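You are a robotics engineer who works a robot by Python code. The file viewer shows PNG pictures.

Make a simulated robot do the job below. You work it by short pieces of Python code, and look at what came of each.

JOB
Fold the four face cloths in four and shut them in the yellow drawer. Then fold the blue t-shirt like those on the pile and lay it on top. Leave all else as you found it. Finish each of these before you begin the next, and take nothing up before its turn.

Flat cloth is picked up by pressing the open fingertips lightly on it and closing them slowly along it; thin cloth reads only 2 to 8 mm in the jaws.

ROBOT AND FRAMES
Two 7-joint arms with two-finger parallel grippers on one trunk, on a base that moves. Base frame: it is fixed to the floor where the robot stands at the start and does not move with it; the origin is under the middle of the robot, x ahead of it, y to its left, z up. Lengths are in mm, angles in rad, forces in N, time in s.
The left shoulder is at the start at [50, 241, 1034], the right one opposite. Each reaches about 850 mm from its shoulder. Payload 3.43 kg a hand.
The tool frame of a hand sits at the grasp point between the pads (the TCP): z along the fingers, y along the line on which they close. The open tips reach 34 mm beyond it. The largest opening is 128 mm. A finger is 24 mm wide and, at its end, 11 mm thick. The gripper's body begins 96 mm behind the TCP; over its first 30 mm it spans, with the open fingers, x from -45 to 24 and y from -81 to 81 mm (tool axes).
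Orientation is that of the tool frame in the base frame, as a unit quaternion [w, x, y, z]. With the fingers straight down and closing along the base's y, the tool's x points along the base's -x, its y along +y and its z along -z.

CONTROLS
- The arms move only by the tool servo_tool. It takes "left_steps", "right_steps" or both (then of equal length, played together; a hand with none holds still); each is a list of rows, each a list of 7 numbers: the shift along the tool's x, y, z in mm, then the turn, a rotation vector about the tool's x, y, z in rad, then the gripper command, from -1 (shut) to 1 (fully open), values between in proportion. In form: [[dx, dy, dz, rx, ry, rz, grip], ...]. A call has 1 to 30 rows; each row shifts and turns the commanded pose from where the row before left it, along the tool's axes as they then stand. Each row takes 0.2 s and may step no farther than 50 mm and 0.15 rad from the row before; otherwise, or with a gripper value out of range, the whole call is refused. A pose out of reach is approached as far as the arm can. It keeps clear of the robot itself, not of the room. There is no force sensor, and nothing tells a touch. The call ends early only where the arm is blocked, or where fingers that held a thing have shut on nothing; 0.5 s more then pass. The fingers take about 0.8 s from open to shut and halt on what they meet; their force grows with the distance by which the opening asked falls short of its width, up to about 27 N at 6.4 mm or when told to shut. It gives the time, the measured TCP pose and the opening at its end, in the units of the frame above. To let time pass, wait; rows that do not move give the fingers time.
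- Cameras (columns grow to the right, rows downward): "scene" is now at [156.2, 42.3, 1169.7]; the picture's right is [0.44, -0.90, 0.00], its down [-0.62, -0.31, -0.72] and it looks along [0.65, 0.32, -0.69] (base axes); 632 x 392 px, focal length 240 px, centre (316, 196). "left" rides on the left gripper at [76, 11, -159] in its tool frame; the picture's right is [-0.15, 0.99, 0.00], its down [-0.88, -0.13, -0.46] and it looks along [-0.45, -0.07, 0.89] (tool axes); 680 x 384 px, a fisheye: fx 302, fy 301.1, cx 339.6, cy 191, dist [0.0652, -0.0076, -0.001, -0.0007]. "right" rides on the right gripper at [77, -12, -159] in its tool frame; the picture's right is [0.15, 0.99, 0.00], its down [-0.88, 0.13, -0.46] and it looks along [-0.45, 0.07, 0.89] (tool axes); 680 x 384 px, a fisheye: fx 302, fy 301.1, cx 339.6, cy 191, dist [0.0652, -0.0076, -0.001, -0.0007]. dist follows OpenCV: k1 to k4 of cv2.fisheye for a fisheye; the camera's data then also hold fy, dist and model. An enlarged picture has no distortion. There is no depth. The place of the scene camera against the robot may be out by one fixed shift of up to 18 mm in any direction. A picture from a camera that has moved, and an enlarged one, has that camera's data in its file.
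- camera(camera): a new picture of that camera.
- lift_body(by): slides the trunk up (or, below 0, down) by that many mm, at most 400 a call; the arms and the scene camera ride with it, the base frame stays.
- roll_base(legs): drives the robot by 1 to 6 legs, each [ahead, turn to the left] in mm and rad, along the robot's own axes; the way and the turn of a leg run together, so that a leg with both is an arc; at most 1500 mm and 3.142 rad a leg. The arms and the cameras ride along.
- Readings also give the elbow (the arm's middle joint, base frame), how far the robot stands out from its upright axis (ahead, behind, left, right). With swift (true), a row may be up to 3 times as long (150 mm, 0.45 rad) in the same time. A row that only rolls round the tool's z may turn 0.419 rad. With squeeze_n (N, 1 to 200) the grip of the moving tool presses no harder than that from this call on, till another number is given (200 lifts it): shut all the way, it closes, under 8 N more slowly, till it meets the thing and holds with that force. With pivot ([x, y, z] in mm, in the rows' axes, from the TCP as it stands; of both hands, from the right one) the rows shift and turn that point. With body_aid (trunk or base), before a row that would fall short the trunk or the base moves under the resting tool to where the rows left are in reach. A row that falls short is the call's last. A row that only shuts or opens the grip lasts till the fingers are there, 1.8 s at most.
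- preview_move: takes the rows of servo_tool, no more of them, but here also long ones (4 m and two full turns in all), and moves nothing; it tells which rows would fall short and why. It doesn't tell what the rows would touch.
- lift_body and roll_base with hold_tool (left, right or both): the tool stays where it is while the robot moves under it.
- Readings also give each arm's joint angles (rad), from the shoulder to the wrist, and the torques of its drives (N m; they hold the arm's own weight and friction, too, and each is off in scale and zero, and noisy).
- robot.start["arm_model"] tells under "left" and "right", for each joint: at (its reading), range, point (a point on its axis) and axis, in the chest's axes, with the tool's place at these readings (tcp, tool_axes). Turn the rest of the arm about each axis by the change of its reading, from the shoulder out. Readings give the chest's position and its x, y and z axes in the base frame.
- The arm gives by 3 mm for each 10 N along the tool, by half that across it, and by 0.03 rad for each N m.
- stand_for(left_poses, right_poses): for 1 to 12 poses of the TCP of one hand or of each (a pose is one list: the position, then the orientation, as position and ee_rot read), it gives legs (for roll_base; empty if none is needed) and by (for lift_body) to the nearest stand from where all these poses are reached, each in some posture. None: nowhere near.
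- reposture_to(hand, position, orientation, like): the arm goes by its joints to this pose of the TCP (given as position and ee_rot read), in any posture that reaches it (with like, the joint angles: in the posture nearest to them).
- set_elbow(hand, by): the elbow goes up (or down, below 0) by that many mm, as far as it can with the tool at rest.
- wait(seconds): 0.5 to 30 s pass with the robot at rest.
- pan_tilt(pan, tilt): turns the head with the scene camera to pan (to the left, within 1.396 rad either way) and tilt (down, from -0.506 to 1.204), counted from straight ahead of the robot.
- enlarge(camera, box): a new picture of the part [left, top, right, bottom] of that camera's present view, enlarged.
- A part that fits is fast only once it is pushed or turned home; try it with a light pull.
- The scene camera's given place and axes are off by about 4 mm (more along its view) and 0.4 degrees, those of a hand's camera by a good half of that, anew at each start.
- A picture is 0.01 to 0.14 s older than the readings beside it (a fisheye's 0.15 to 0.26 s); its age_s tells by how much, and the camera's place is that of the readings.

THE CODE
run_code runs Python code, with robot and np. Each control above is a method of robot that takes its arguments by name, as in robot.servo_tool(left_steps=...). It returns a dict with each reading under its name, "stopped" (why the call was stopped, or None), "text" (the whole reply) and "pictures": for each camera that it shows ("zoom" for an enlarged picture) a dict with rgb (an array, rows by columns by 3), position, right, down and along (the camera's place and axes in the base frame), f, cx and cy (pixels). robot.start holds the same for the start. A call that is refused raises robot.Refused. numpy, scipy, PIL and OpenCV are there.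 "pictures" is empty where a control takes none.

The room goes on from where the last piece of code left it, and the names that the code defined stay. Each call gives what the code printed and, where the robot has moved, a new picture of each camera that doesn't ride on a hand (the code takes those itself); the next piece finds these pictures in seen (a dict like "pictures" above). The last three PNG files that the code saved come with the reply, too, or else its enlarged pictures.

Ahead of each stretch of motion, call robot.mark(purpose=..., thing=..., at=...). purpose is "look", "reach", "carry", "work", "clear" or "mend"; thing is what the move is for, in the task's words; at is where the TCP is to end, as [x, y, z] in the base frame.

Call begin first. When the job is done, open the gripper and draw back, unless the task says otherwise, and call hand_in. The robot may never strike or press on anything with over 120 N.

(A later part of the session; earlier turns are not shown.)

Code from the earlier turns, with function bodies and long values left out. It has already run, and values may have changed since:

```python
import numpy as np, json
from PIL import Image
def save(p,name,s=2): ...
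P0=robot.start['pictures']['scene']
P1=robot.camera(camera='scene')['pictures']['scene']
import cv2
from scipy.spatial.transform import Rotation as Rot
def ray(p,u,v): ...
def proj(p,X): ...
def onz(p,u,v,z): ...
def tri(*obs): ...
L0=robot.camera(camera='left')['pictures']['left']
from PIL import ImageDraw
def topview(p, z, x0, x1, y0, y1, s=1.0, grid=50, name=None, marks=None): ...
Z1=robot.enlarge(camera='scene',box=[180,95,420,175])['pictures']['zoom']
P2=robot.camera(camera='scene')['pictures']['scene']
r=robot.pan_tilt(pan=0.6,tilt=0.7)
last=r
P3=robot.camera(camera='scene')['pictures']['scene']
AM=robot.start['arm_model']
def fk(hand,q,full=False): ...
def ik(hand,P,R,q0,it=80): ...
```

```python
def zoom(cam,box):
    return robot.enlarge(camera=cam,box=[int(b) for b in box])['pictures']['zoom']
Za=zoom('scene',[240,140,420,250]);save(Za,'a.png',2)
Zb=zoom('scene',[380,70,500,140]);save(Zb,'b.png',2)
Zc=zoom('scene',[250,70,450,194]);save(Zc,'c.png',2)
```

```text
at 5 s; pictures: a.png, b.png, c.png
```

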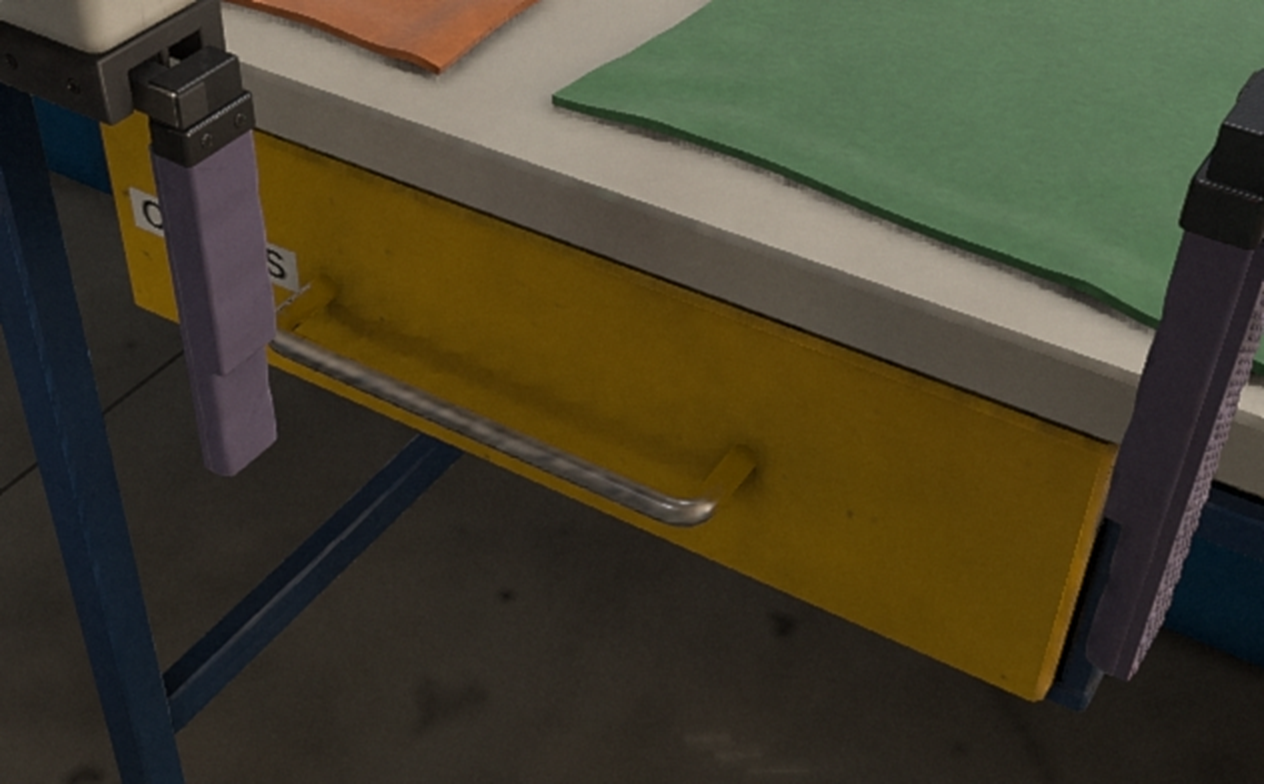

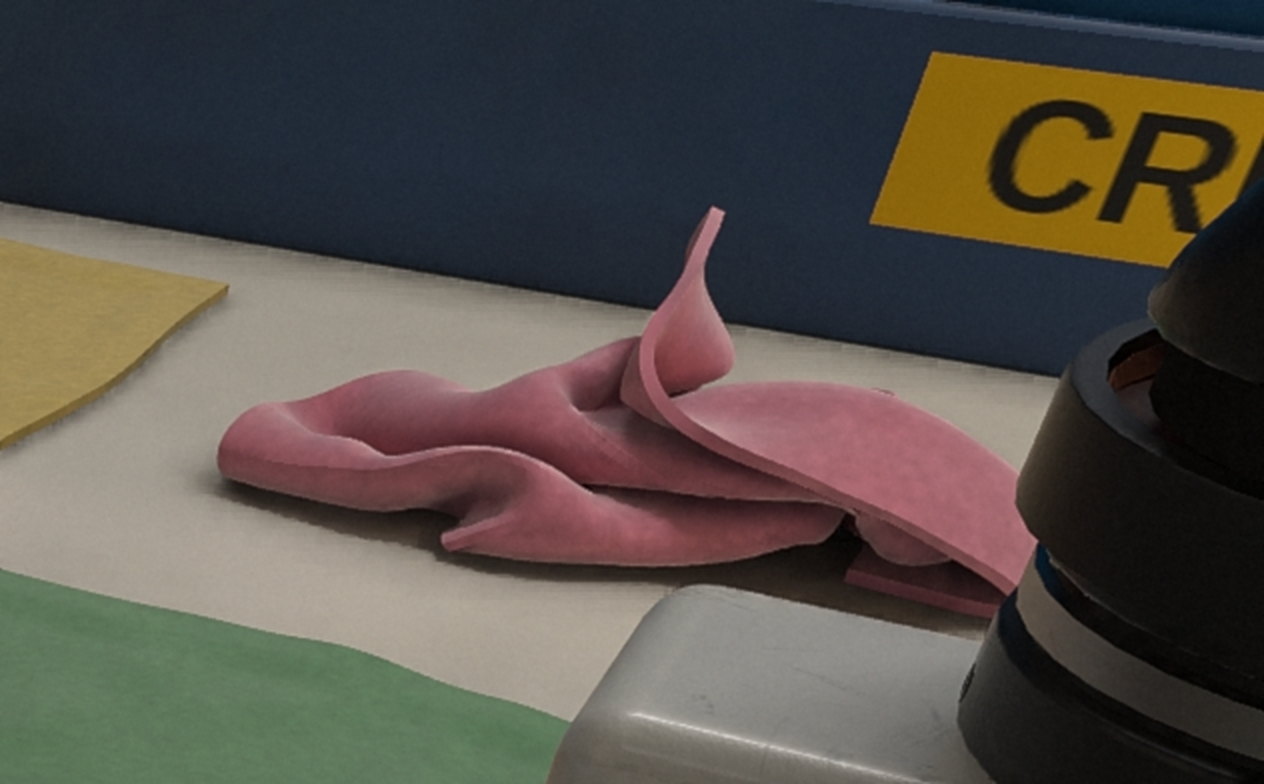

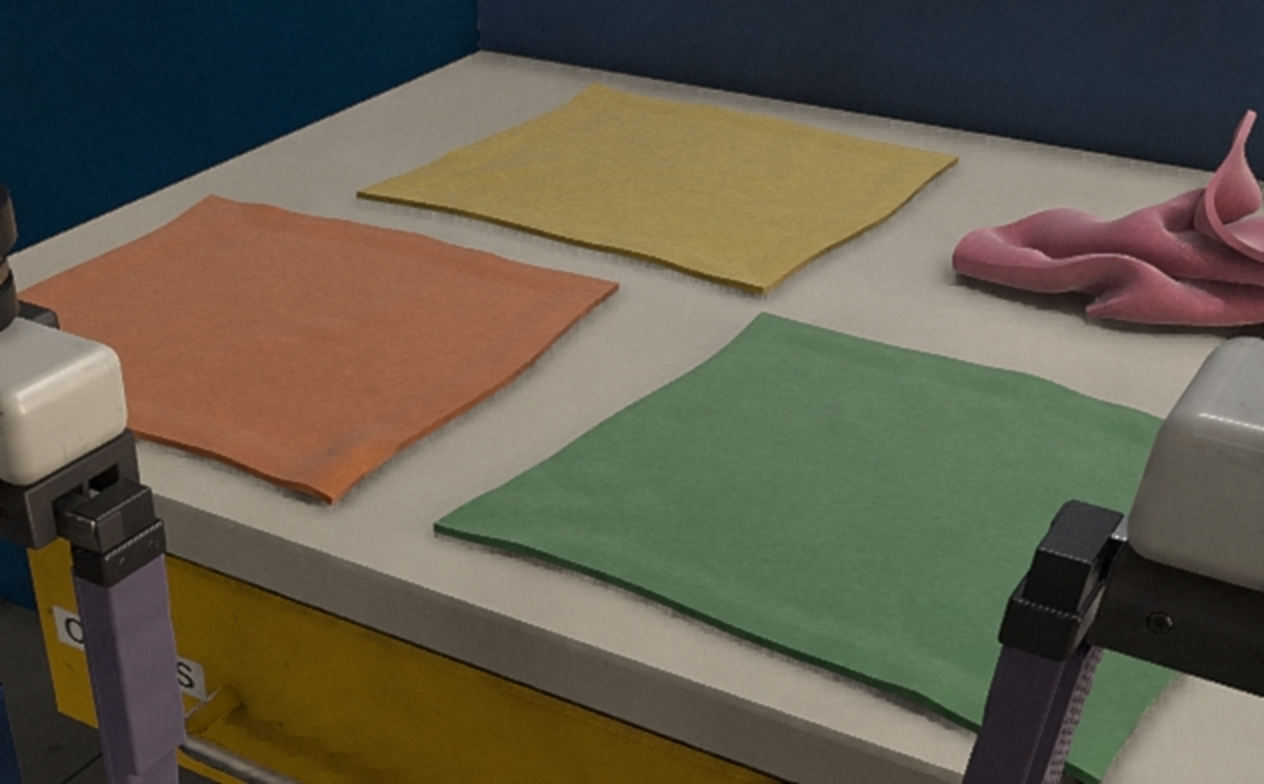

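```python
def q2R(q): return Rot.from_quat([q[1],q[2],q[3],q[0]]).as_matrix()
def R2q(R): q=Rot.from_matrix(R).as_quat(); return [q[3],q[0],q[1],q[2]]
S={}
def upd(r):
    global last
    last=r
    for h in('left','right'):
        S[h]=dict(p=np.array(r[h+'_position'],float),R=q2R(r[h+'_ee_rot']),w=r[h+'_gripper_width'],q=np.array(r[h+'_joint angles']),tq=np.array(r[h+'_joint torques']),el=np.array(r[h+'_elbow']))
    S['base']=r['robot x, y, heading'];S['chest']=np.array(r['chest position']);S['cax']=np.array(r['chest axes']).T
    return r
G={'left':1.0,'right':1.0}
def gw(w): return float(np.clip(w/64-1,-1,1))
R_DOWN=np.diag([-1.,1,-1])
def ori(yaw=0,tilt=0,roll=0):
    """yaw about z (deg); tilt>0: fingers point ahead (about closing axis); roll>0: fingers point to the left"""
    return Rot.from_euler('z',yaw,degrees=True).as_matrix()@Rot.from_euler('y',-tilt,degrees=True).as_matrix()@Rot.from_euler('x',roll,degrees=True).as_matrix()@R_DOWN
def tip(h): return S[h]['p']+34*S[h]['R'][:,2]
def tcp(t,R): return np.array(t,float)-34*R[:,2]
def show(r=None):
    r=r or last
    print('t',r['t'],'stopped',r['stopped'],'base',S['base'],'chest z',S['chest'][2])
    for h in('left','right'):
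        print(' ',h,'tip',tip(h).round(1),'z',S[h]['R'][:,2].round(2),'y',S[h]['R'][:,1].round(2),'w',S[h]['w'],'el',S[h]['el'],'q',S[h]['q'].round(2))
def torows(h,seq,start=None):
    p,R=start or (S[h]['p'],S[h]['R']);rows=[]
    for (p2,R2,g) in seq:
        rows.append([*map(float,R.T@(p2-p)),*map(float,Rot.from_matrix(R.T@R2).as_rotvec()),float(g)]);p,R=p2,R2
    return rows
def slerp(R0,R1,s): return R0@Rot.from_rotvec(s*Rot.from_matrix(R0.T@R1).as_rotvec()).as_matrix()
from scipy.interpolate import PchipInterpolator
def plan(wps,step=42,rstep=0.125,n=None,start=None,ease=True):
    """wps: {hand:[(tip xyz,R or None,width or None),...]} same count for both hands; smooth path through them"""
    hs=list(wps);K=len(wps[hs[0]]);T={};RR={};GG={}
    for h in hs:
        st=start[h] if start else (tip(h),S[h]['R'],G[h])
        T[h]=[np.array(st[0],float)];RR[h]=[st[1]];GG[h]=[st[2]]
        for t,R,w in wps[h]:
            T[h].append(T[h][-1] if t is None else np.array(t,float));RR[h].append(RR[h][-1] if R is None else R);GG[h].append(GG[h][-1] if w is None else gw(w))
    seg=[max(1e-3,max(max(np.linalg.norm(T[h][i+1]-T[h][i])/step,np.linalg.norm(Rot.from_matrix(RR[h][i].T@RR[h][i+1]).as_rotvec())/rstep) for h in hs)) for i in range(K)]
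    u=np.r_[0,np.cumsum(seg)];N=n or max(1,int(np.ceil(u[-1]*(1.15 if ease else 1))))
    while True:
        s=np.arange(1,N+1)/N
        if ease: s=s-0.45*np.sin(2*np.pi*s)/(2*np.pi)*0.6
        out={}
        for h in hs:
            f=PchipInterpolator(u,np.array(T[h])) ;seq=[]
            for x in s*u[-1]:
                i=min(K-1,np.searchsorted(u,x-1e-9)-1);i=max(i,0);a=(x-u[i])/(u[i+1]-u[i])
                R=slerp(RR[h][i],RR[h][i+1],a);seq.append((tcp(f(x),R),R,GG[h][i]+a*(GG[h][i+1]-GG[h][i])))
            out[h]=seq
        ok=all(np.linalg.norm(r[:3])<49.5 and np.linalg.norm(r[3:6])<0.148 for h in hs for r in torows(h,out[h],(tcp(T[h][0],RR[h][0]),RR[h][0])))
        if ok: return out
        N+=1
def preview(out):
    N=len(next(iter(out.values())));idx=list(range(N)) if N<=30 else sorted(set(np.linspace(0,N-1,30).round().astype(int)))
    r=robot.preview_move(**{h+'_steps':torows(h,[out[h][i] for i in idx]) for h in out});return r['text']
def run(out,quiet=False,**kw):
    N=len(next(iter(out.values())));nc=int(np.ceil(N/30));b=np.linspace(0,N,nc+1).round().astype(int)
    for i,j in zip(b[:-1],b[1:]):
        r=upd(robot.servo_tool(**{h+'_steps':torows(h,out[h][i:j]) for h in out},**kw))
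        for h in out:G[h]=out[h][j-1][2]
        if r['stopped']: print('STOPPED',r['stopped']);break
    if not quiet:
        show(r); print('  rows',N,'err',{h:(S[h]['p']-out[h][-1][0]).round(1) for h in out})
    return r
def go(left=None,right=None,pv=False,kw={},quiet=False,**k):
    w={h:v for h,v in(('left',left),('right',right)) if v}
    out=plan(w,**k)
    if pv: print(len(next(iter(out.values()))),preview(out));return out
    return run(out,quiet=quiet,**kw)
def cam(c): return robot.camera(camera=c)['pictures'][c]
robot.mark(purpose="reach", thing="green face cloth", at=[400,-300,1050])
upd(robot.lift_body(by=185));show()
go(right=[((400,-300,1000),ori(0,0),60)])
La=cam('left');save(La,'a.png');Ra=cam('right');save(Ra,'b.png')
print(last['text'])
```

```text
t 7.6 stopped None base [3.2, -1.3, -0.001] chest z 1218.8
  left tip [424.7 435.4 984.1] z [ 0.  0. -1.] y [-0.  1.  0.] w 128.1 el [ 143.  520. 1318.] q [-0.62  1.99  0.48  1.74  1.88 -1.34  0.36]
  right tip [ 439.9   26.1 1050.8] z [ 0.  0. -1.] y [0. 1. 0.] w 128.1 el [ 351. -260. 1295.] q [ 1.82  0.13 -1.56  1.45 -1.33  1.64 -1.81]
t 10.1 stopped None base [3.2, -1.3, -0.001] chest z 1215.6
  left tip [424.7 435.6 984.9] z [ 0.  0. -1.] y [-0.  1.  0.] w 128.1 el [ 143.  520. 1316.] q [-0.62  1.99  0.48  1.74  1.88 -1.35  0.36]
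  right tip [ 399.8 -300.6 1000.2] z [-0.  0. -1.] y [-0.  1.  0.] w 60.1 el [ 191. -516. 1244.] q [ 1.78  1.15 -1.64  2.02 -1.44  1.65 -2.28]
  rows 10 err {'right': array([-0.1, -0.7,  0.2])}
t: 10.1
left_position: [424.7, 435.6, 1018.9]
left_ee_rot: [0.0, -0.001, 1.0, 0.0]
left_gripper_width: 128.1
left_joint angles: [-0.616, 1.991, 0.48, 1.74, 1.885, -1.347, 0.358]
left_joint torques: [9.29, 8.26, 5.37, -2.2, 0.07, 0.13, 0.13]
left_elbow: [143.0, 520.0, 1316.0]
right_position: [399.9, -300.7, 1034.2]
right_ee_rot: [-0.001, -0.001, 1.0, 0.002]
right_gripper_width: 60.1
right_joint angles: [1.782, 1.152, -1.637, 2.016, -1.435, 1.646, -2.278]
right_joint torques: [10.72, -3.0, 5.72, -1.39, -0.35, -0.17, 0.0]
right_elbow: [191.0, -516.0, 1244.0]
right joints allow a turn about the tool's z of: [5.236, -0.698]
trunk travel left (down, up): [-390.0, 11.0]
robot x, y, heading: [3.2, -1.3, -0.001]
stands out: [470.0, 280.0, 590.0, 580.0]
chest position: [0.1, 0.1, 1215.6]
chest axes: [[1.0, 0.0, -0.0001], [0.0, 1.0, -0.0001], [0.0001, 0.0001, 1.0]]
head pan, tilt: [0.599, 0.7]
at 10 s; pictures: scene, a.png, b.png
```

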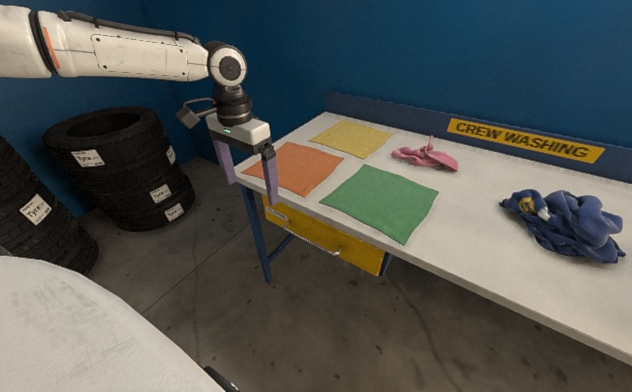

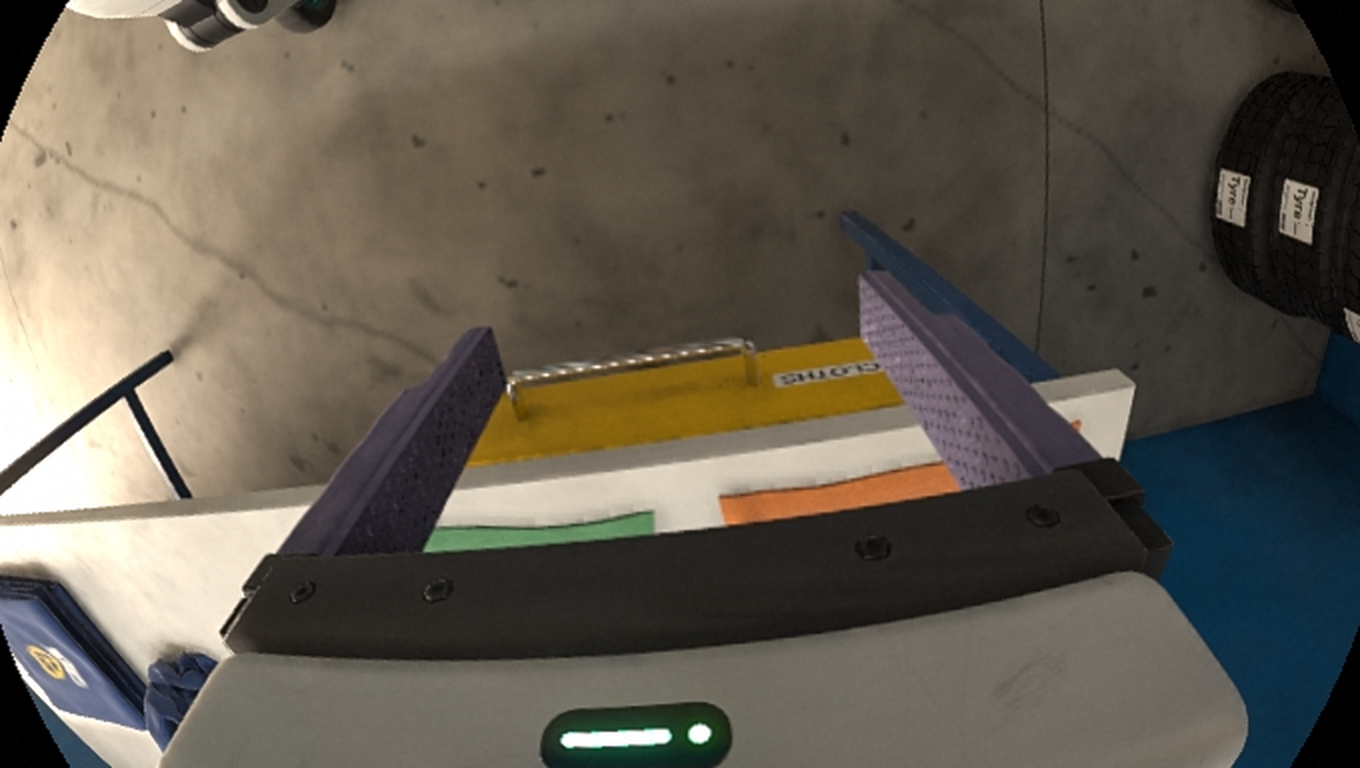

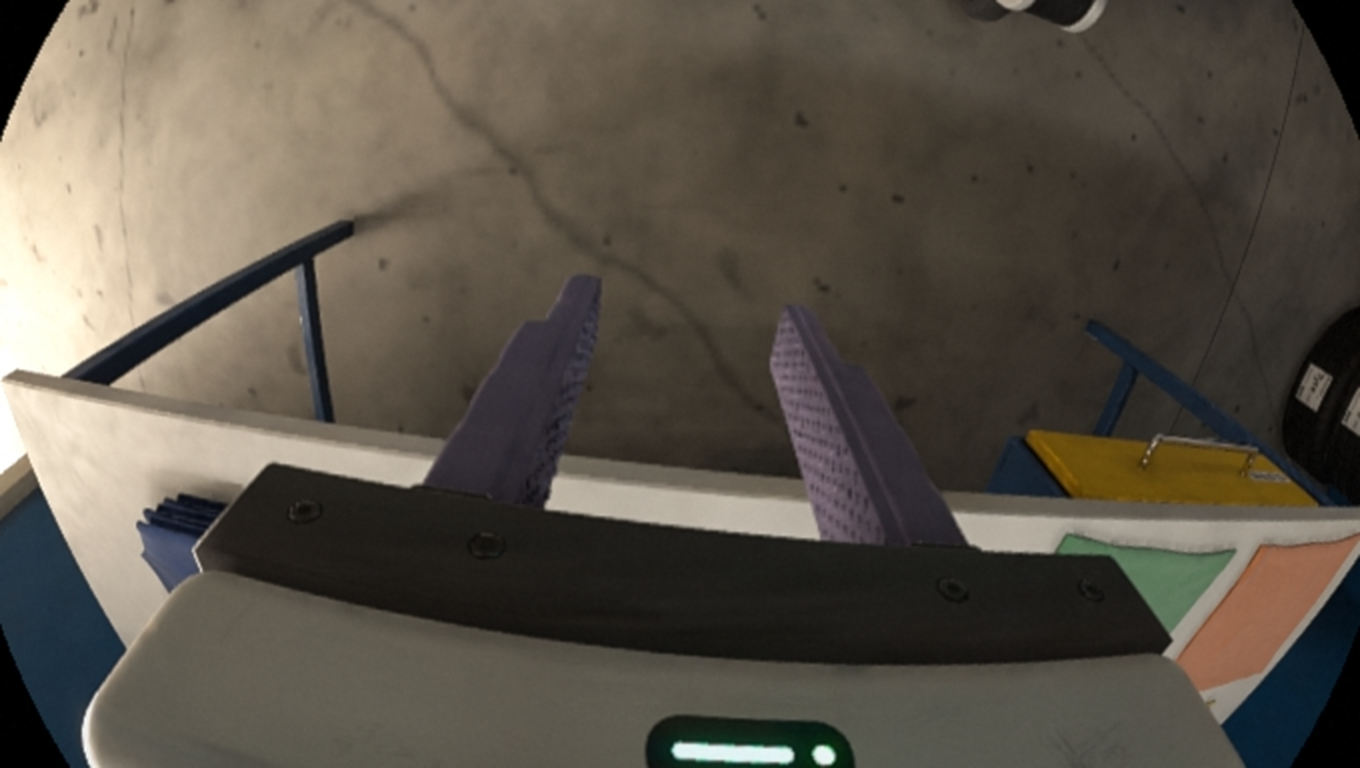

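```python
P4=cam('scene')
print('knee',tri((La,100,22),(Ra,541,13)))
gl=tri((La,327,256),(Ra,618,275));orr=tri((La,360,247.5),(Ra,629.5,273));print('green nl',gl,'orange nr',orr)
print('handle R corner',tri((La,255.5,190),(Ra,578,219)),'L corner',tri((La,375,172),(Ra,628.5,225.5)))
print('handle R root',tri((La,261,208),(Ra,572,232)),'L root',tri((La,376,191),(Ra,623,237)))
def mosaic(cam_,box,k=3):
    """high-res picture of a box of the scene camera by tiling enlargements"""
    P=cam(cam_);l,t,r,b=box;W=int((r-l)*k);H=int((b-t)*k)
    out=np.zeros((H,W,3),np.uint8);tw,th=632/k,392/k
    Q=dict(P);Q.update(f=P['f']*k,cx=(P['cx']-l)*k,cy=(P['cy']-t)*k)
    U,V=np.meshgrid(np.arange(W)+.0,np.arange(H)+.0)
    nx=int(np.ceil((r-l)/(tw-4)));ny=int(np.ceil((b-t)/(th-4)))
    for x in (np.linspace(l,r-tw,nx) if nx>1 else [max(0,min(632-tw,(l+r-tw)/2))]):
        for y in (np.linspace(t,b-th,ny) if ny>1 else [max(0,min(392-th,(t+b-th)/2))]):
            Z=robot.enlarge(camera=cam_,box=[float(x),float(y),float(x+tw),float(y+th)])['pictures']['zoom']
            mu=((U-Q['cx'])/Q['f']*Z['f']+Z['cx']).astype(np.float32);mv=((V-Q['cy'])/Q['f']*Z['f']+Z['cy']).astype(np.float32)
            m=(mu>=-1)&(mu<=632)&(mv>=-1)&(mv<=392)
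            im=cv2.remap(Z['rgb'],mu,mv,cv2.INTER_LINEAR,borderMode=cv2.BORDER_REPLICATE);out[m]=im[m]
    Q['rgb']=out;return Q
M4=mosaic('scene',[230,100,480,290],5);save(M4,'a.png',1)
print(proj(M4,gl[0]),proj(M4,orr[0]))
for X,n in((gl[0],'b.png'),):
    pass
ZL=zoom('left',[300,220,390,271]);ZR=zoom('right',[585,248,665,293]);save(ZL,'b.png',1);save(ZR,'c.png',1)
print({k:v for k,v in ZL.items() if k!='rgb'})
```

```text
knee (array([186.8,  28.4, 680.9]), [7.6, 7.6])
green nl (array([631.5, 386.1, 828.2]), [0.6, 0.6]) orange nr (array([626.3, 436.4, 825.8]), [2.0, 2.0])
handle R corner (array([554.6, 270.1, 724.2]), [0.7, 0.7]) L corner (array([550. , 475.3, 729.2]), [0.1, 0.1])
handle R root (array([589.5, 271. , 725.9]), [1.1, 1.1]) L root (array([583.3, 473.5, 732.8]), [0.3, 0.3])
[[426.50696899 525.31065412]] [[360.47427806 503.84372318]]
{'position': array([ 348.2,  446.5, 1178. ]), 'right': array([1.459e-01, 9.893e-01, 9.000e-04]), 'down': array([ 0.8803, -0.1303,  0.4563]), 'along': array([ 0.4515, -0.0658, -0.8898]), 'f': 2222.0, 'cx': 298.6, 'cy': -70.6, 'age_s': 0.173}
at 10 s; pictures: a.png, b.png, c.png
```

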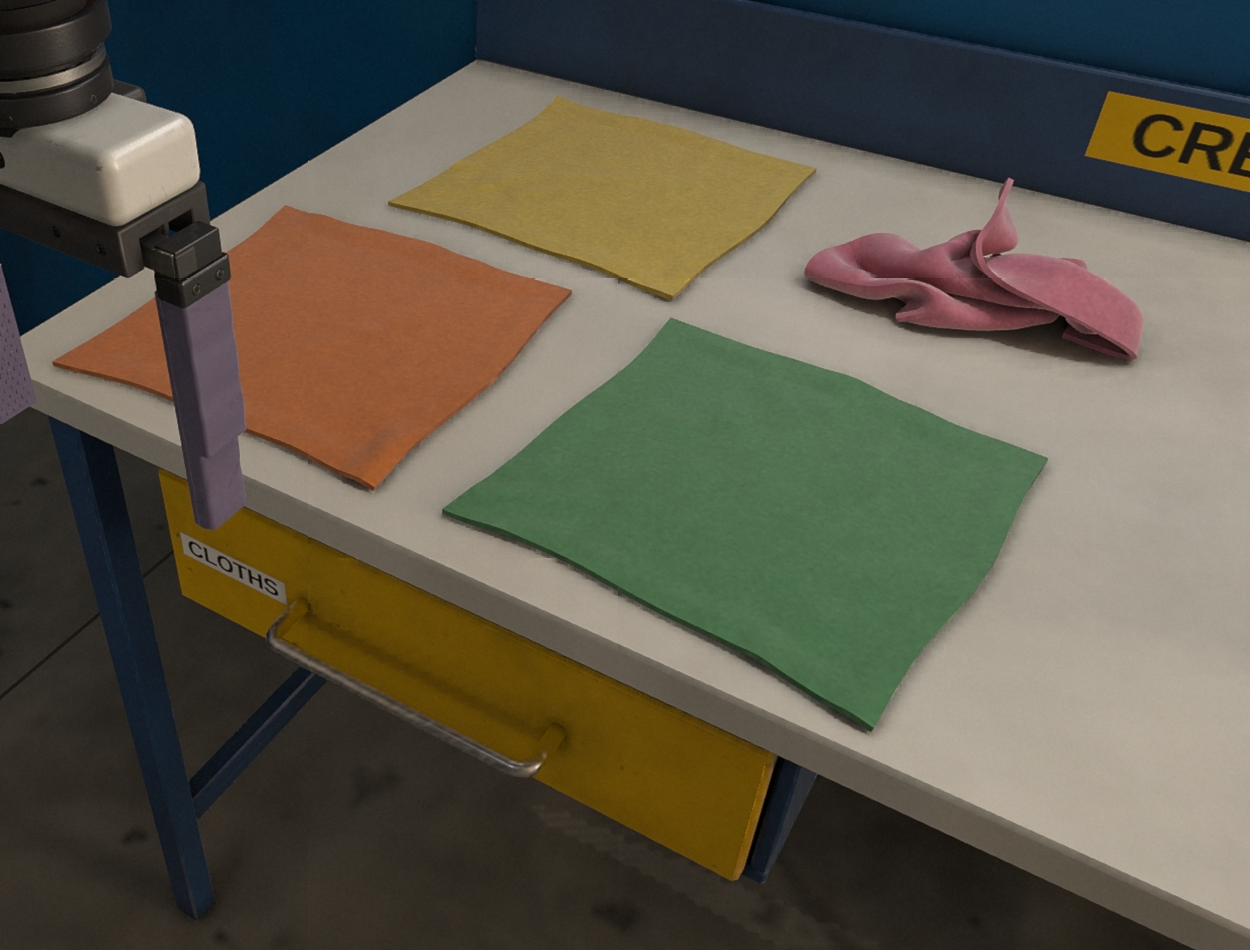

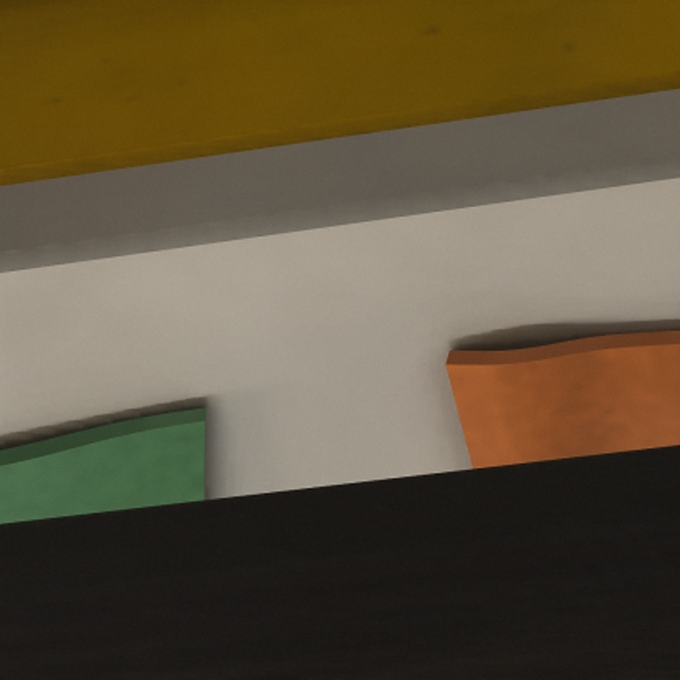

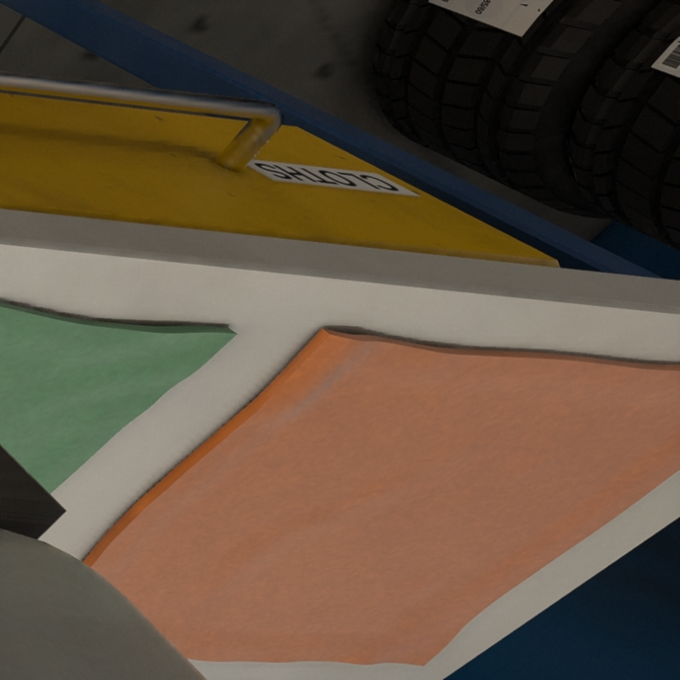

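```python
g1=tri((ZL,205,421),(ZR,236,332));o1=tri((ZL,446,364),(ZR,324,331));print(g1,o1)
for u,v in [(84,14),(92,24),(114,8),(127,14)]:
    o,d=ray(La,u,v);print('L',u,v,(d/-d[2]).round(3))
for u,v in [(551,5),(540,15),(513,3),(505,5)]:
    o,d=ray(Ra,u,v);print('R',u,v,(d/-d[2]).round(3),o)
KL=zoom('left',[60,0,180,60]);KR=zoom('right',[470,0,570,40]);save(KL,'a.png',1);save(KR,'b.png',1)
# finger tip of left hand (right finger): corners
pl=S['left']['p'];Rl=S['left']['R']
cs=[pl+Rl@np.array([sx*12,sy,34]) for sx in(1,-1) for sy in(-64,-75)]
print(proj(M4,cs).round())
from scipy.optimize import least_squares
obs=[(g1[0],(443,509)),(o1[0],(372,483)),(np.array([554.6,270.1,724.2]),(528,768)),(np.array([550,475.3,729.2]),(273,637))]
def res(s):
    Q=dict(M4);Q['position']=M4['position']+s
    return np.concatenate([proj(Q,X)[0]-uv for X,uv in obs]+[s*0.1])
f=least_squares(res,np.zeros(3));print(f.x,f.fun.round(1))
Q=dict(M4);Q['position']=M4['position']+f.x;print(proj(Q,cs).round())
```

```text
(array([631.2, 386.2, 829.3]), [0.1, 0.1]) (array([625. , 435.3, 828.1]), [0.1, 0.1])
L 84 14 [-0.369 -0.909 -1.   ]
L 92 24 [-0.316 -0.879 -1.   ]
L 114 8 [-0.334 -0.759 -1.   ]
L 127 14 [-0.292 -0.708 -1.   ]
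R 551 5 [-0.325  0.703 -1.   ] [ 323.3 -312.8 1194.2]
R 540 15 [-0.273  0.665 -1.   ] [ 323.3 -312.8 1194.2]
R 513 3 [-0.277  0.549 -1.   ] [ 323.3 -312.8 1194.2]
R 505 5 [-0.26  0.52 -1.  ] [ 323.3 -312.8 1194.2]
[[178. 550.]
 [196. 560.]
 [214. 521.]
 [232. 530.]]
[ -9.31255499   6.59965468 -10.6953552 ] [-0.5 -1.   4.2  4.  -0.9  1.9 -3.  -5.1 -0.9  0.7 -1.1]
[[200. 527.]
 [219. 536.]
 [236. 498.]
 [254. 507.]]
at 10 s; pictures: a.png, b.png
```

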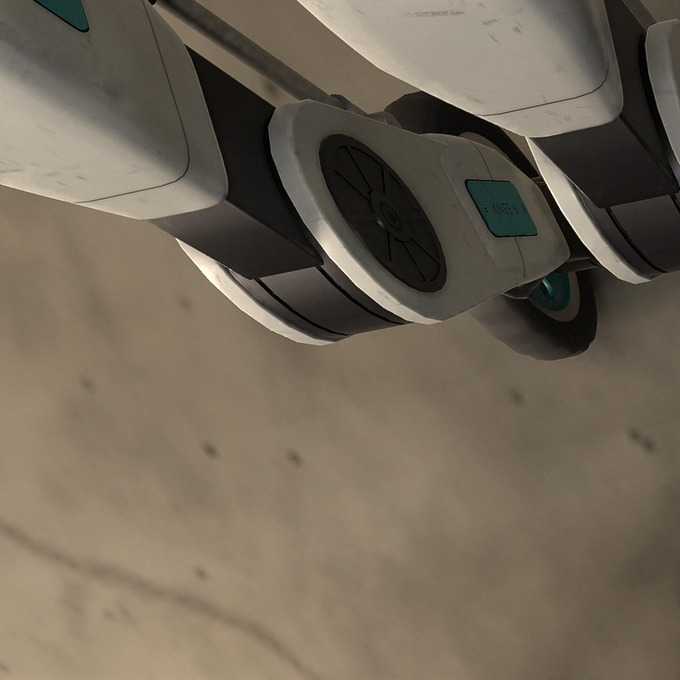

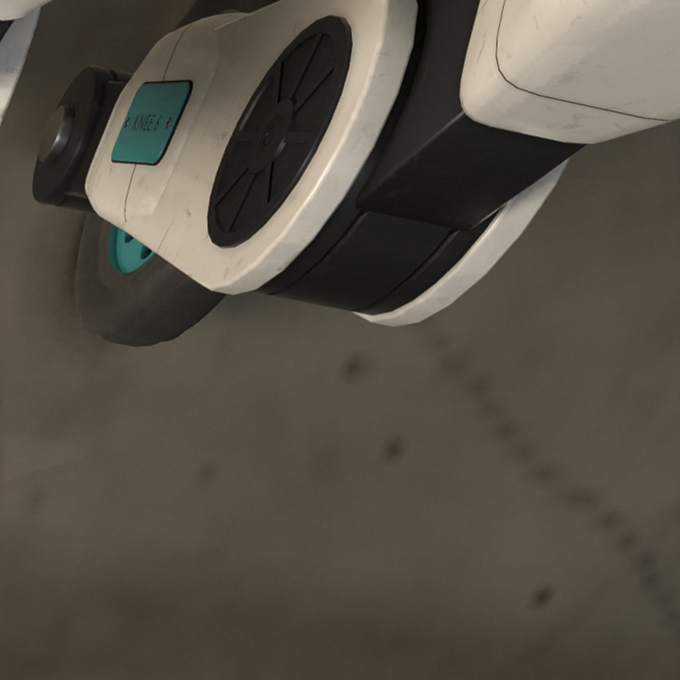

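```python
OFF=np.array([-9.3,6.6,-10.7])
def fix(P):
    Q=dict(P);Q['position']=np.array(P['position'])+S['cax']@OFF;return Q
robot.mark(purpose="reach", thing="face cloths", at=[785,110,1034])
upd(robot.roll_base(legs=[[0,1.2],[291,0],[236,-1.178],[85,0]]));show()
upd(robot.pan_tilt(pan=0.0,tilt=0.85))
print(last['text'])
```

```text
t 19.0 stopped None base [371.0, 401.0, 0.025] chest z 1215.7
  left tip [786.6 849.3 984.8] z [ 0.  0. -1.] y [-0.03  1.    0.  ] w 128.1 el [ 502.  926. 1316.] q [-0.62  1.99  0.48  1.74  1.88 -1.35  0.36]
  right tip [780.9 113.1 999.9] z [-0.  0. -1.] y [-0.03  1.    0.  ] w 60.1 el [ 579. -108. 1244.] q [ 1.78  1.15 -1.64  2.02 -1.44  1.65 -2.27]
t: 20.4
left_position: [786.6, 849.4, 1019.1]
left_ee_rot: [0.0, -0.014, 1.0, 0.0]
left_gripper_width: 128.1
left_joint angles: [-0.616, 1.991, 0.48, 1.74, 1.885, -1.347, 0.358]
left_joint torques: [9.6, 7.91, 5.3, -2.03, 0.07, 0.03, 0.12]
left_elbow: [502.0, 926.0, 1316.0]
right_position: [781.0, 113.0, 1034.2]
right_ee_rot: [-0.001, -0.014, 1.0, 0.001]
right_gripper_width: 60.1
right_joint angles: [1.78, 1.15, -1.635, 2.018, -1.438, 1.648, -2.272]
right_joint torques: [10.11, -2.77, 5.67, -1.31, -0.22, -0.24, -0.05]
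right_elbow: [579.0, -108.0, 1244.0]
trunk travel left (down, up): [-387.0, 14.0]
robot x, y, heading: [371.4, 401.0, 0.025]
stands out: [470.0, 280.0, 590.0, 580.0]
chest position: [373.7, 402.4, 1215.7]
chest axes: [[0.9996, 0.0266, 0.0], [-0.0266, 0.9996, 0.0], [0.0, 0.0, 1.0]]
head pan, tilt: [0.0, 0.85]
at 20 s; pictures: scene
```

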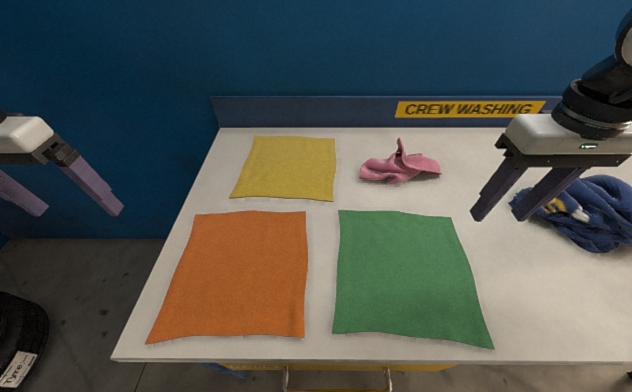

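```python
def mosaic(box,k=4):
    P=cam('scene');l,t,r,b=box;W=int((r-l)*k);H=int((b-t)*k)
    out=np.zeros((H,W,3),np.uint8);tw,th=int(632/k),int(392/k)
    Q=dict(P);Q.update(f=P['f']*k,cx=(P['cx']-l)*k,cy=(P['cy']-t)*k)
    U,V=np.meshgrid(np.arange(W)+.0,np.arange(H)+.0)
    nx=int(np.ceil((r-l-4)/(tw-4)));ny=int(np.ceil((b-t-4)/(th-4)))
    for x in (np.linspace(l,r-tw,nx) if nx>1 else [max(0,min(632-tw,(l+r-tw)/2))]):
        for y in (np.linspace(t,b-th,ny) if ny>1 else [max(0,min(392-th,(t+b-th)/2))]):
            x=int(round(x));y=int(round(y))
            Z=robot.enlarge(camera='scene',box=[x,y,x+tw,y+th])['pictures']['zoom']
            mu=((U-Q['cx'])/Q['f']*Z['f']+Z['cx']).astype(np.float32);mv=((V-Q['cy'])/Q['f']*Z['f']+Z['cy']).astype(np.float32)
            m=(mu>=-1)&(mu<=632)&(mv>=-1)&(mv<=392)
            im=cv2.remap(Z['rgb'],mu,mv,cv2.INTER_LINEAR,borderMode=cv2.BORDER_REPLICATE);out[m]=im[m]
    Q['rgb']=out;return fix(Q)
ZT=824.
def region(x0,x1,y0,y1,z=None,k=4,h=0):
    P=fix(cam('scene'));z=ZT if z is None else z
    uv=proj(P,[(x,y,zz) for x in(x0,x1) for y in(y0,y1) for zz in(z,z+h)])
    l,t=np.clip(np.floor(uv.min(0))-2,0,[632,392]).astype(int);r,b=np.clip(np.ceil(uv.max(0))+2,0,[632,392]).astype(int)
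    return mosaic([l,t,r,b],k)
def top(x0,x1,y0,y1,z=None,s=None,k=4,name='t.png',raw=None,marks=None,h=0):
    global M
    z=ZT+4 if z is None else z
    M=region(x0,x1,y0,y1,z,k,h);s=s or min(1300/(y1-y0),1000/(x1-x0))
    topview(M,z,x0,x1,y0,y1,s,name=name,marks=marks)
    if raw: Image.fromarray(M['rgb']).save(raw)
    return M
top(560,1360,0,820,marks=[g1[0],o1[0]])
def fingerpts(h):
    w=S[h]['w']/2
    return [S[h]['p']+S[h]['R']@np.array([sx*12,sy,34]) for sx in(1,-1) for sy in(-w-11,-w,w,w+11)]
def overlay(Q,pts,name,s=1):
    im=Image.fromarray(Q['rgb']).resize((int(Q['rgb'].shape[1]*s),int(Q['rgb'].shape[0]*s)));d=ImageDraw.Draw(im)
    for u,v in proj(Q,pts)*s: d.ellipse([u-2,v-2,u+2,v+2],fill=(255,0,0))
    im.save(name)
overlay(mosaic([450,170,555,235],6),fingerpts('right'),'a.png');overlay(mosaic([20,170,125,235],6),fingerpts('left'),'b.png')
```

```text
at 20 s; pictures: t.png, a.png, b.png
```

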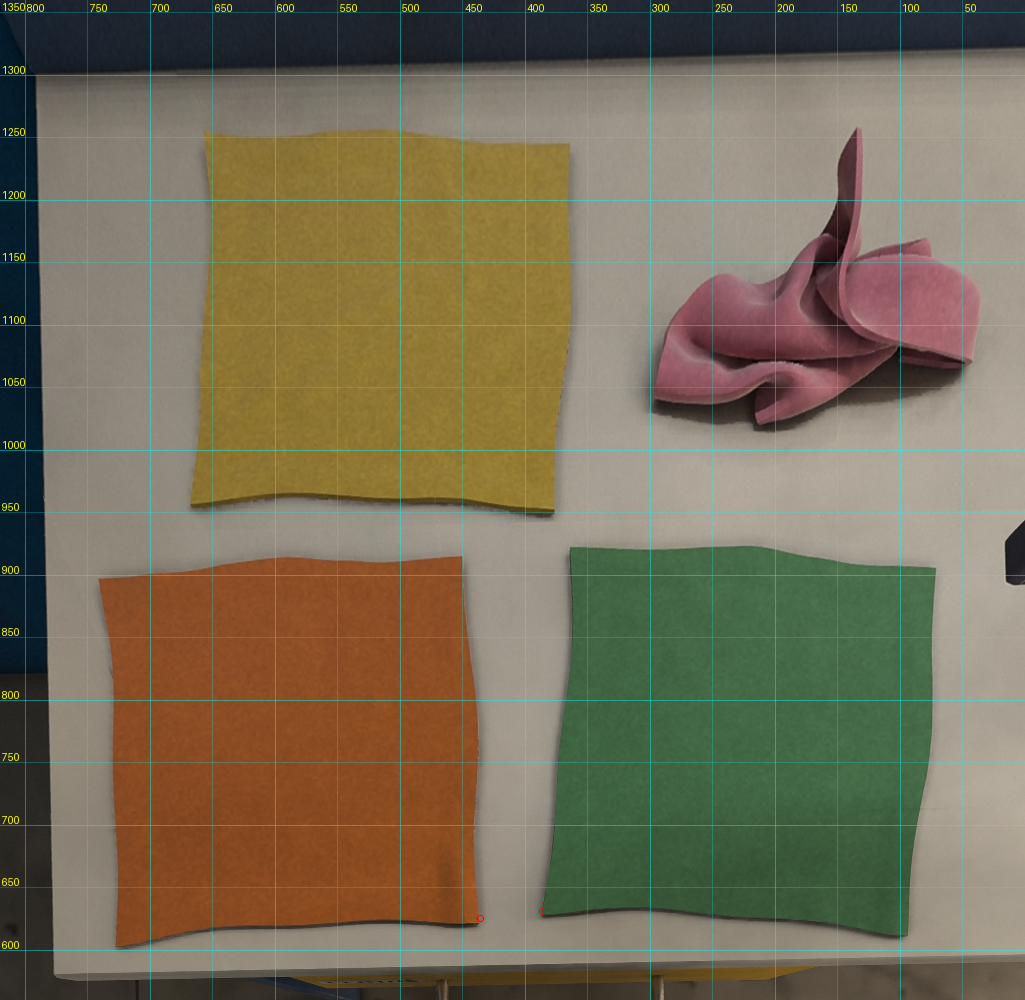

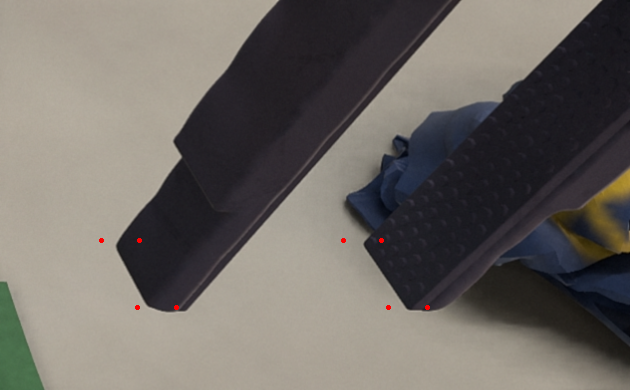

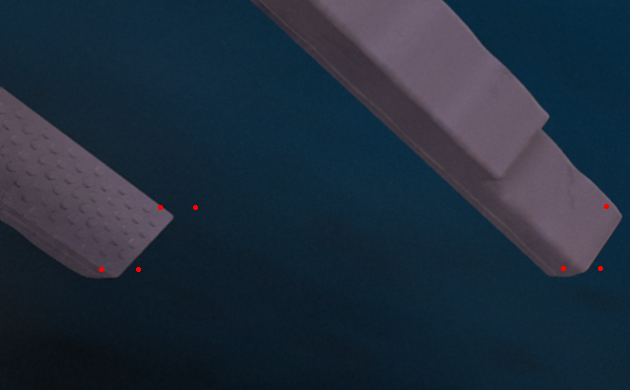

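```python
A=mosaic([450,170,555,235],6);B=mosaic([20,170,125,235],6)
fr=fingerpts('right');fl=fingerpts('left')
def raw(Q): Q=dict(Q);Q['position']=Q['position']-S['cax']@OFF;return Q
CAL=[]
cax0=S['cax'].copy()
CAL+= [(raw(A),cax0,fr[5],(364,243)),(raw(A),cax0,fr[1],(408,310)),(raw(A),cax0,fr[2],(187,311))]
CAL+= [(raw(B),cax0,fl[6],(174,215)),(raw(B),cax0,fl[2],(120,278)),(raw(B),cax0,fl[1],(547,275))]
CAL+= [(M4,np.eye(3),X,uv) for X,uv in obs]+[(M4,np.eye(3),cs[0],(193,521))]
for X,xy in((g1[0],(630,386)),(o1[0],(623,437))):
    CAL.append((raw(M),cax0,X,proj(M,[xy[0],xy[1],828])[0]))
def app(Q,cax,s):
    Q=dict(Q);Q['position']=Q['position']+cax@s[:3]
    C=np.array([Q['right'],Q['down'],Q['along']]).T@Rot.from_rotvec(s[3:6]).as_matrix()
    Q['right'],Q['down'],Q['along']=C.T;return Q
def res(s):
    o=[]
    for Q,cax,X,uv in CAL:
        q=app(Q,cax,s);o.append((proj(q,X)[0]-uv)/q['f']*((X-q['position'])@q['along']))
    return np.concatenate(o+[s[:3]*0.1,s[3:]*200])
f=least_squares(res,np.zeros(6),x_scale=[1,1,1,.001,.001,.001]);print(f.x.round(4),f.fun.round(1))
CS=f.x
def fix(P): return app(P,S['cax'],CS)
top(560,1000,0,820)
for h,t in(('left',(900,330,826)),('right',(890,108,826))):
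  for yaw,tilt in((0,0),(0,10),(0,20),(-20,15)):
    Rw=ori(yaw,tilt);q,e,er=ik(h,S['cax'].T@(tcp(t,Rw)-S['chest']),S['cax'].T@Rw,S[h]['q']);print(h,yaw,tilt,q.round(2),round(e,1),round(er,3))
```

```text
[-6.46930e+00  3.24170e+00 -1.60464e+01  3.80000e-03 -4.70000e-03
  3.00000e-03] [-1.2 -1.2 -0.4 -0.9  0.6 -1.   1.6 -0.4 -0.  -0.7  0.2 -0.3 -1.  -1.4
  2.   2.  -0.5  1.1 -2.7 -3.4  0.8  1.2 -0.2  2.5  1.   2.  -0.6  0.3
 -1.6  0.8 -0.9  0.6]
left 0 0 [-1.13  2.55  1.04  1.47  1.83 -0.98  1.32] 334.7 0.684
left 0 10 [-1.13  2.55  1.04  1.62  1.52 -0.95  1.61] 326.5 0.667
left 0 20 [-1.13  2.55  1.03  1.78  1.2  -1.01  1.92] 329.0 0.676
left -20 15 [-1.13  2.55  1.02  1.7   1.38 -0.86  1.37] 310.7 0.618
right 0 0 [ 1.45  0.86 -1.78  1.48 -1.62  1.27 -2.48] 0.1 0.0
right 0 10 [ 1.44  0.97 -1.79  1.69 -1.82  1.13 -2.32] 0.2 0.001
right 0 20 [ 1.42  1.06 -1.82  1.86 -2.08  1.02 -2.13] 0.0 0.0
right -20 15 [ 1.45  0.95 -1.83  1.78 -1.99  1.16 -1.81] 0.0 0.0
at 20 s; pictures: t.png
```

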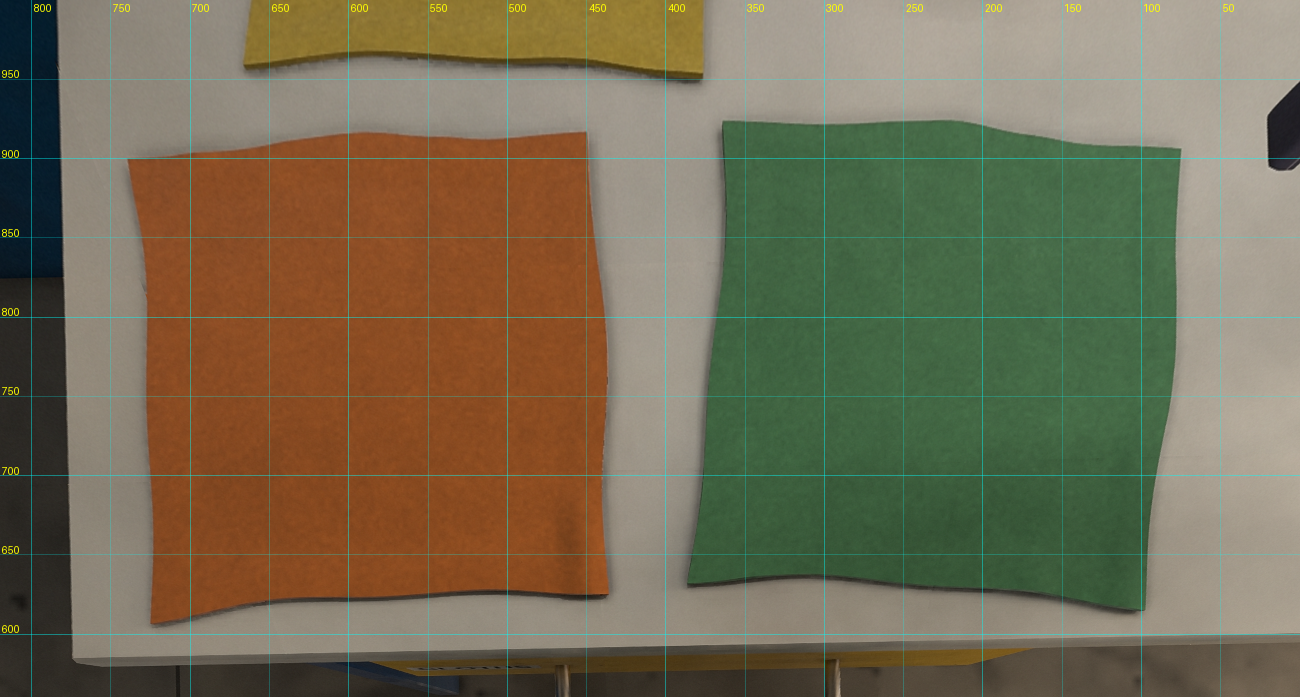

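```python
def unit(v): v=np.array(v,float);return v/np.linalg.norm(v)
gNL,gNR,gFR,gFL=map(np.array,[(631,386.),(615,98.),(906,76.),(923,364.)])
ex=unit(gFL-gNL+gFR-gNR);ey=np.array([-ex[1],ex[0]]);yaw=np.degrees(np.arctan2(ex[1],ex[0]));print(yaw)
aL=gFL-15*ex-29*ey;aR=gFR-15*ex+29*ey;print(aL,aR)
out=go(left=[((*aL,880),ori(yaw,8),38),((*aL,850),None,None)],right=[((*aR,880),ori(yaw,8),38),((*aR,850),None,None)],pv=True)
```

```text
-4.316027519865624
[905.86006578 336.21110555] [893.22501061 106.04662454]
18 left hand would fall short: row 7, 8, 9, 10, 11, 12, 13, 14, 15, 16, 18 (row 7: joint 1, 2 at its end (1 is at the shoulder); short by 36.0 mm and 0.0 rad; another posture of the arm reaches the last pose; with body_aid the robot looks for a place from which the rows are in reach)
at 20 s; pictures: scene
```

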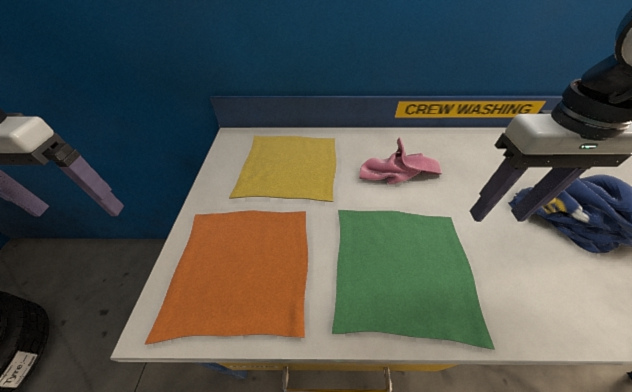

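```python
def ikw(h,t,Rw,q0): return ik(h,S['cax'].T@(tcp(t,Rw)-S['chest']),S['cax'].T@Rw,q0)
def elbow(h,q): return (S['cax']@fk(h,q,True)[2][3]+S['chest']).round()
for q0 in ([1.8,0.4,1.6,0.8,1.5,1.4,2.3],[1.8,0.4,1.6,0.8,-1.6,-1.4,-0.8],[1.8,0.4,-1.6,0.8,1.5,1.4,2.3],[1.8,0.4,-1.6,0.8,-1.6,-1.4,-0.8]):
    q,e,er=ikw('left',(*aL,900),ori(yaw,8),q0);print(q.round(2),round(e,1),round(er,3),elbow('left',q))
```

```text
[ 2.57 -0.38  2.55  2.23  1.58  0.57  2.66] 458.6 1.289 [ 592.  544. 1452.]
[ 2.57 -0.38  2.55  2.23 -1.56 -0.57 -0.48] 458.9 1.291 [ 591.  544. 1453.]
[ 2.42 -0.38 -2.55  1.33  0.36  0.66  2.98] 188.7 0.666 [ 621.  524. 1417.]
[ 2.22 -0.38 -2.55  1.08 -2.84 -0.91  0.45] 182.6 0.594 [ 657.  525. 1373.]
at 20 s; pictures: none, as the robot has not moved
```

```python
def ik(hand,P,R,q0,w=0.01):
    rg=np.array(AM[hand]['range']);q0=np.clip(np.array(q0,float),rg[:,0]+.03,rg[:,1]-.03)
    def f(q):
        T,RT=fk(hand,q);return np.r_[(P-T)/300,Rot.from_matrix(R@RT.T).as_rotvec(),w*(q-q0)]
    s=least_squares(f,q0,bounds=(rg[:,0]+.02,rg[:,1]-.02),max_nfev=60);e=s.fun
    return s.x,np.linalg.norm(e[:3])*300,np.linalg.norm(e[3:6])
rng=np.random.default_rng(0)
rg=np.array(AM['left']['range'])
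for i in range(14):
    q,e,er=ikw('left',(*aL,900),ori(yaw,8),rng.uniform(rg[:,0],rg[:,1]));print(q.round(2),round(e,1),round(er,3),elbow('left',q))
print(S['chest'],S['cax'],tcp((*aL,900),ori(yaw,8)),ori(yaw,8))
```

```text
[ 1.94 -0.31 -2.42  1.06  2.34 -0.95  0.92] 0.1 0.0 [ 697.  544. 1305.]
[ 2.95  2.55  2.55  2.41 -2.84  1.13 -2.41] 268.9 0.632 [378. 808. 955.]
[ 1.49 -0.38  2.55  0.05 -2.38 -1.45  0.22] 98.7 0.258 [ 710.  548. 1176.]
[-1.13  2.55  0.63  1.83 -0.36  0.26  2.98] 162.9 0.692 [ 658.  815. 1313.]
[ 1.41 -0.38 -0.13  0.05 -2.84  1.44  2.98] 87.6 0.491 [ 707.  535. 1190.]
[-1.13  2.55  1.04  1.98 -1.5   0.81 -1.93] 172.4 0.328 [ 658.  811. 1320.]
[ 1.39 -0.1  -1.45  1.06 -1.92  1.53 -2.1 ] 0.1 0.0 [ 720.  601. 1163.]
[ 1.58 -0.11 -1.77  1.06 -1.59  1.33 -2.06] 0.2 0.001 [ 725.  599. 1216.]
[ 0.93 -0.38 -0.59  1.06  0.2  -1.89  0.64] 0.1 0.0 [ 658.  525. 1060.]
[ 1.   -0.31 -0.74  1.06  0.4  -1.86  0.74] 0.1 0.001 [ 673.  545. 1070.]
[ 1.13 -0.19 -1.01  1.06  0.74 -1.76  0.89] 0.1 0.0 [ 696.  576. 1097.]
[ 2.95  2.55  2.29  2.43  2.84  1.16 -2.18] 267.1 0.718 [375. 805. 953.]
[-1.13  2.55  0.63  1.83 -0.36  0.26  2.98] 162.9 0.692 [ 658.  815. 1313.]
[ 1.31 -0.12 -1.31  1.06  1.08 -1.61  1.01] 0.1 0.0 [ 715.  596. 1141.]
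[ 373.7  402.4 1215.7] [[ 0.9996 -0.0266  0.    ]
 [ 0.0266  0.9996  0.    ]
 [ 0.      0.      1.    ]] [901.1415994  336.56721622 933.66911434] [[-0.98745979  0.07525767  0.13877842]
 [ 0.07452527  0.99716412 -0.01047384]
 [-0.1391731   0.         -0.99026807]]
at 20 s; pictures: none, as the robot has not moved
```

```python
robot.mark(purpose="reach", thing="green face cloth", at=[*aL,860])
Rw=ori(yaw,8)
upd(robot.reposture_to(hand='left',position=[float(v) for v in tcp((*aL,915),Rw)],orientation=[float(v) for v in R2q(Rw)],like=[1.5,-0.1,-1.65,1.06,1.45,-1.42,1.08]));show()
go(left=[((*aL,880),Rw,38),((*aL,845),None,None)],right=[((*aR,880),Rw,38),((*aR,845),None,None)])
La=cam('left');Ra=cam('right')
ZL=zoom('left',[240,90,440,290]);ZR=zoom('right',[240,90,440,290])
overlay(ZL,[(*gFL,828),(*aL,828)],'a.png');overlay(ZR,[(*gFR,828),(*aR,828)],'b.png')
print(S['left']['tq'],S['right']['tq'])
```

```text
t 24.8 stopped None base [371.4, 401.0, 0.025] chest z 1215.6
  left tip [905.8 336.1 915.1] z [ 0.14 -0.01 -0.99] y [0.07 1.   0.  ] w 128.1 el [ 724.  603. 1193.] q [ 1.5  -0.1  -1.57  1.06  1.38 -1.47  1.07]
  right tip [ 780.8  113.1 1000.2] z [-0.  0. -1.] y [-0.03  1.    0.  ] w 60.1 el [ 580. -108. 1241.] q [ 1.75  1.15 -1.6   2.02 -1.44  1.66 -2.27]
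t 26.5 stopped None base [371.5, 401.0, 0.025] chest z 1215.1
  left tip [906.5 336.5 845. ] z [ 0.14 -0.01 -0.99] y [ 0.08  1.   -0.  ] w 38.0 el [ 719.  596. 1159.] q [ 1.39 -0.12 -1.65  1.    1.33 -1.35  1.05]
  right tip [893.5 106.4 844.9] z [ 0.14 -0.01 -0.99] y [0.07 1.   0.  ] w 38.0 el [ 631.  -73. 1192.] q [ 1.47  0.95 -1.76  1.66 -1.76  1.21 -2.29]
  rows 6 err {'left': array([0.7, 0.3, 0. ]), 'right': array([ 0.3,  0.3, -0.1])}
[ 1.60e+01 -1.65e+00  4.58e+00  5.40e-01  1.00e-02  1.30e-01  1.80e-01] [12.84  1.2   6.06 -0.07 -0.44 -0.46 -0.03]
at 26 s; pictures: scene, a.png, b.png
```

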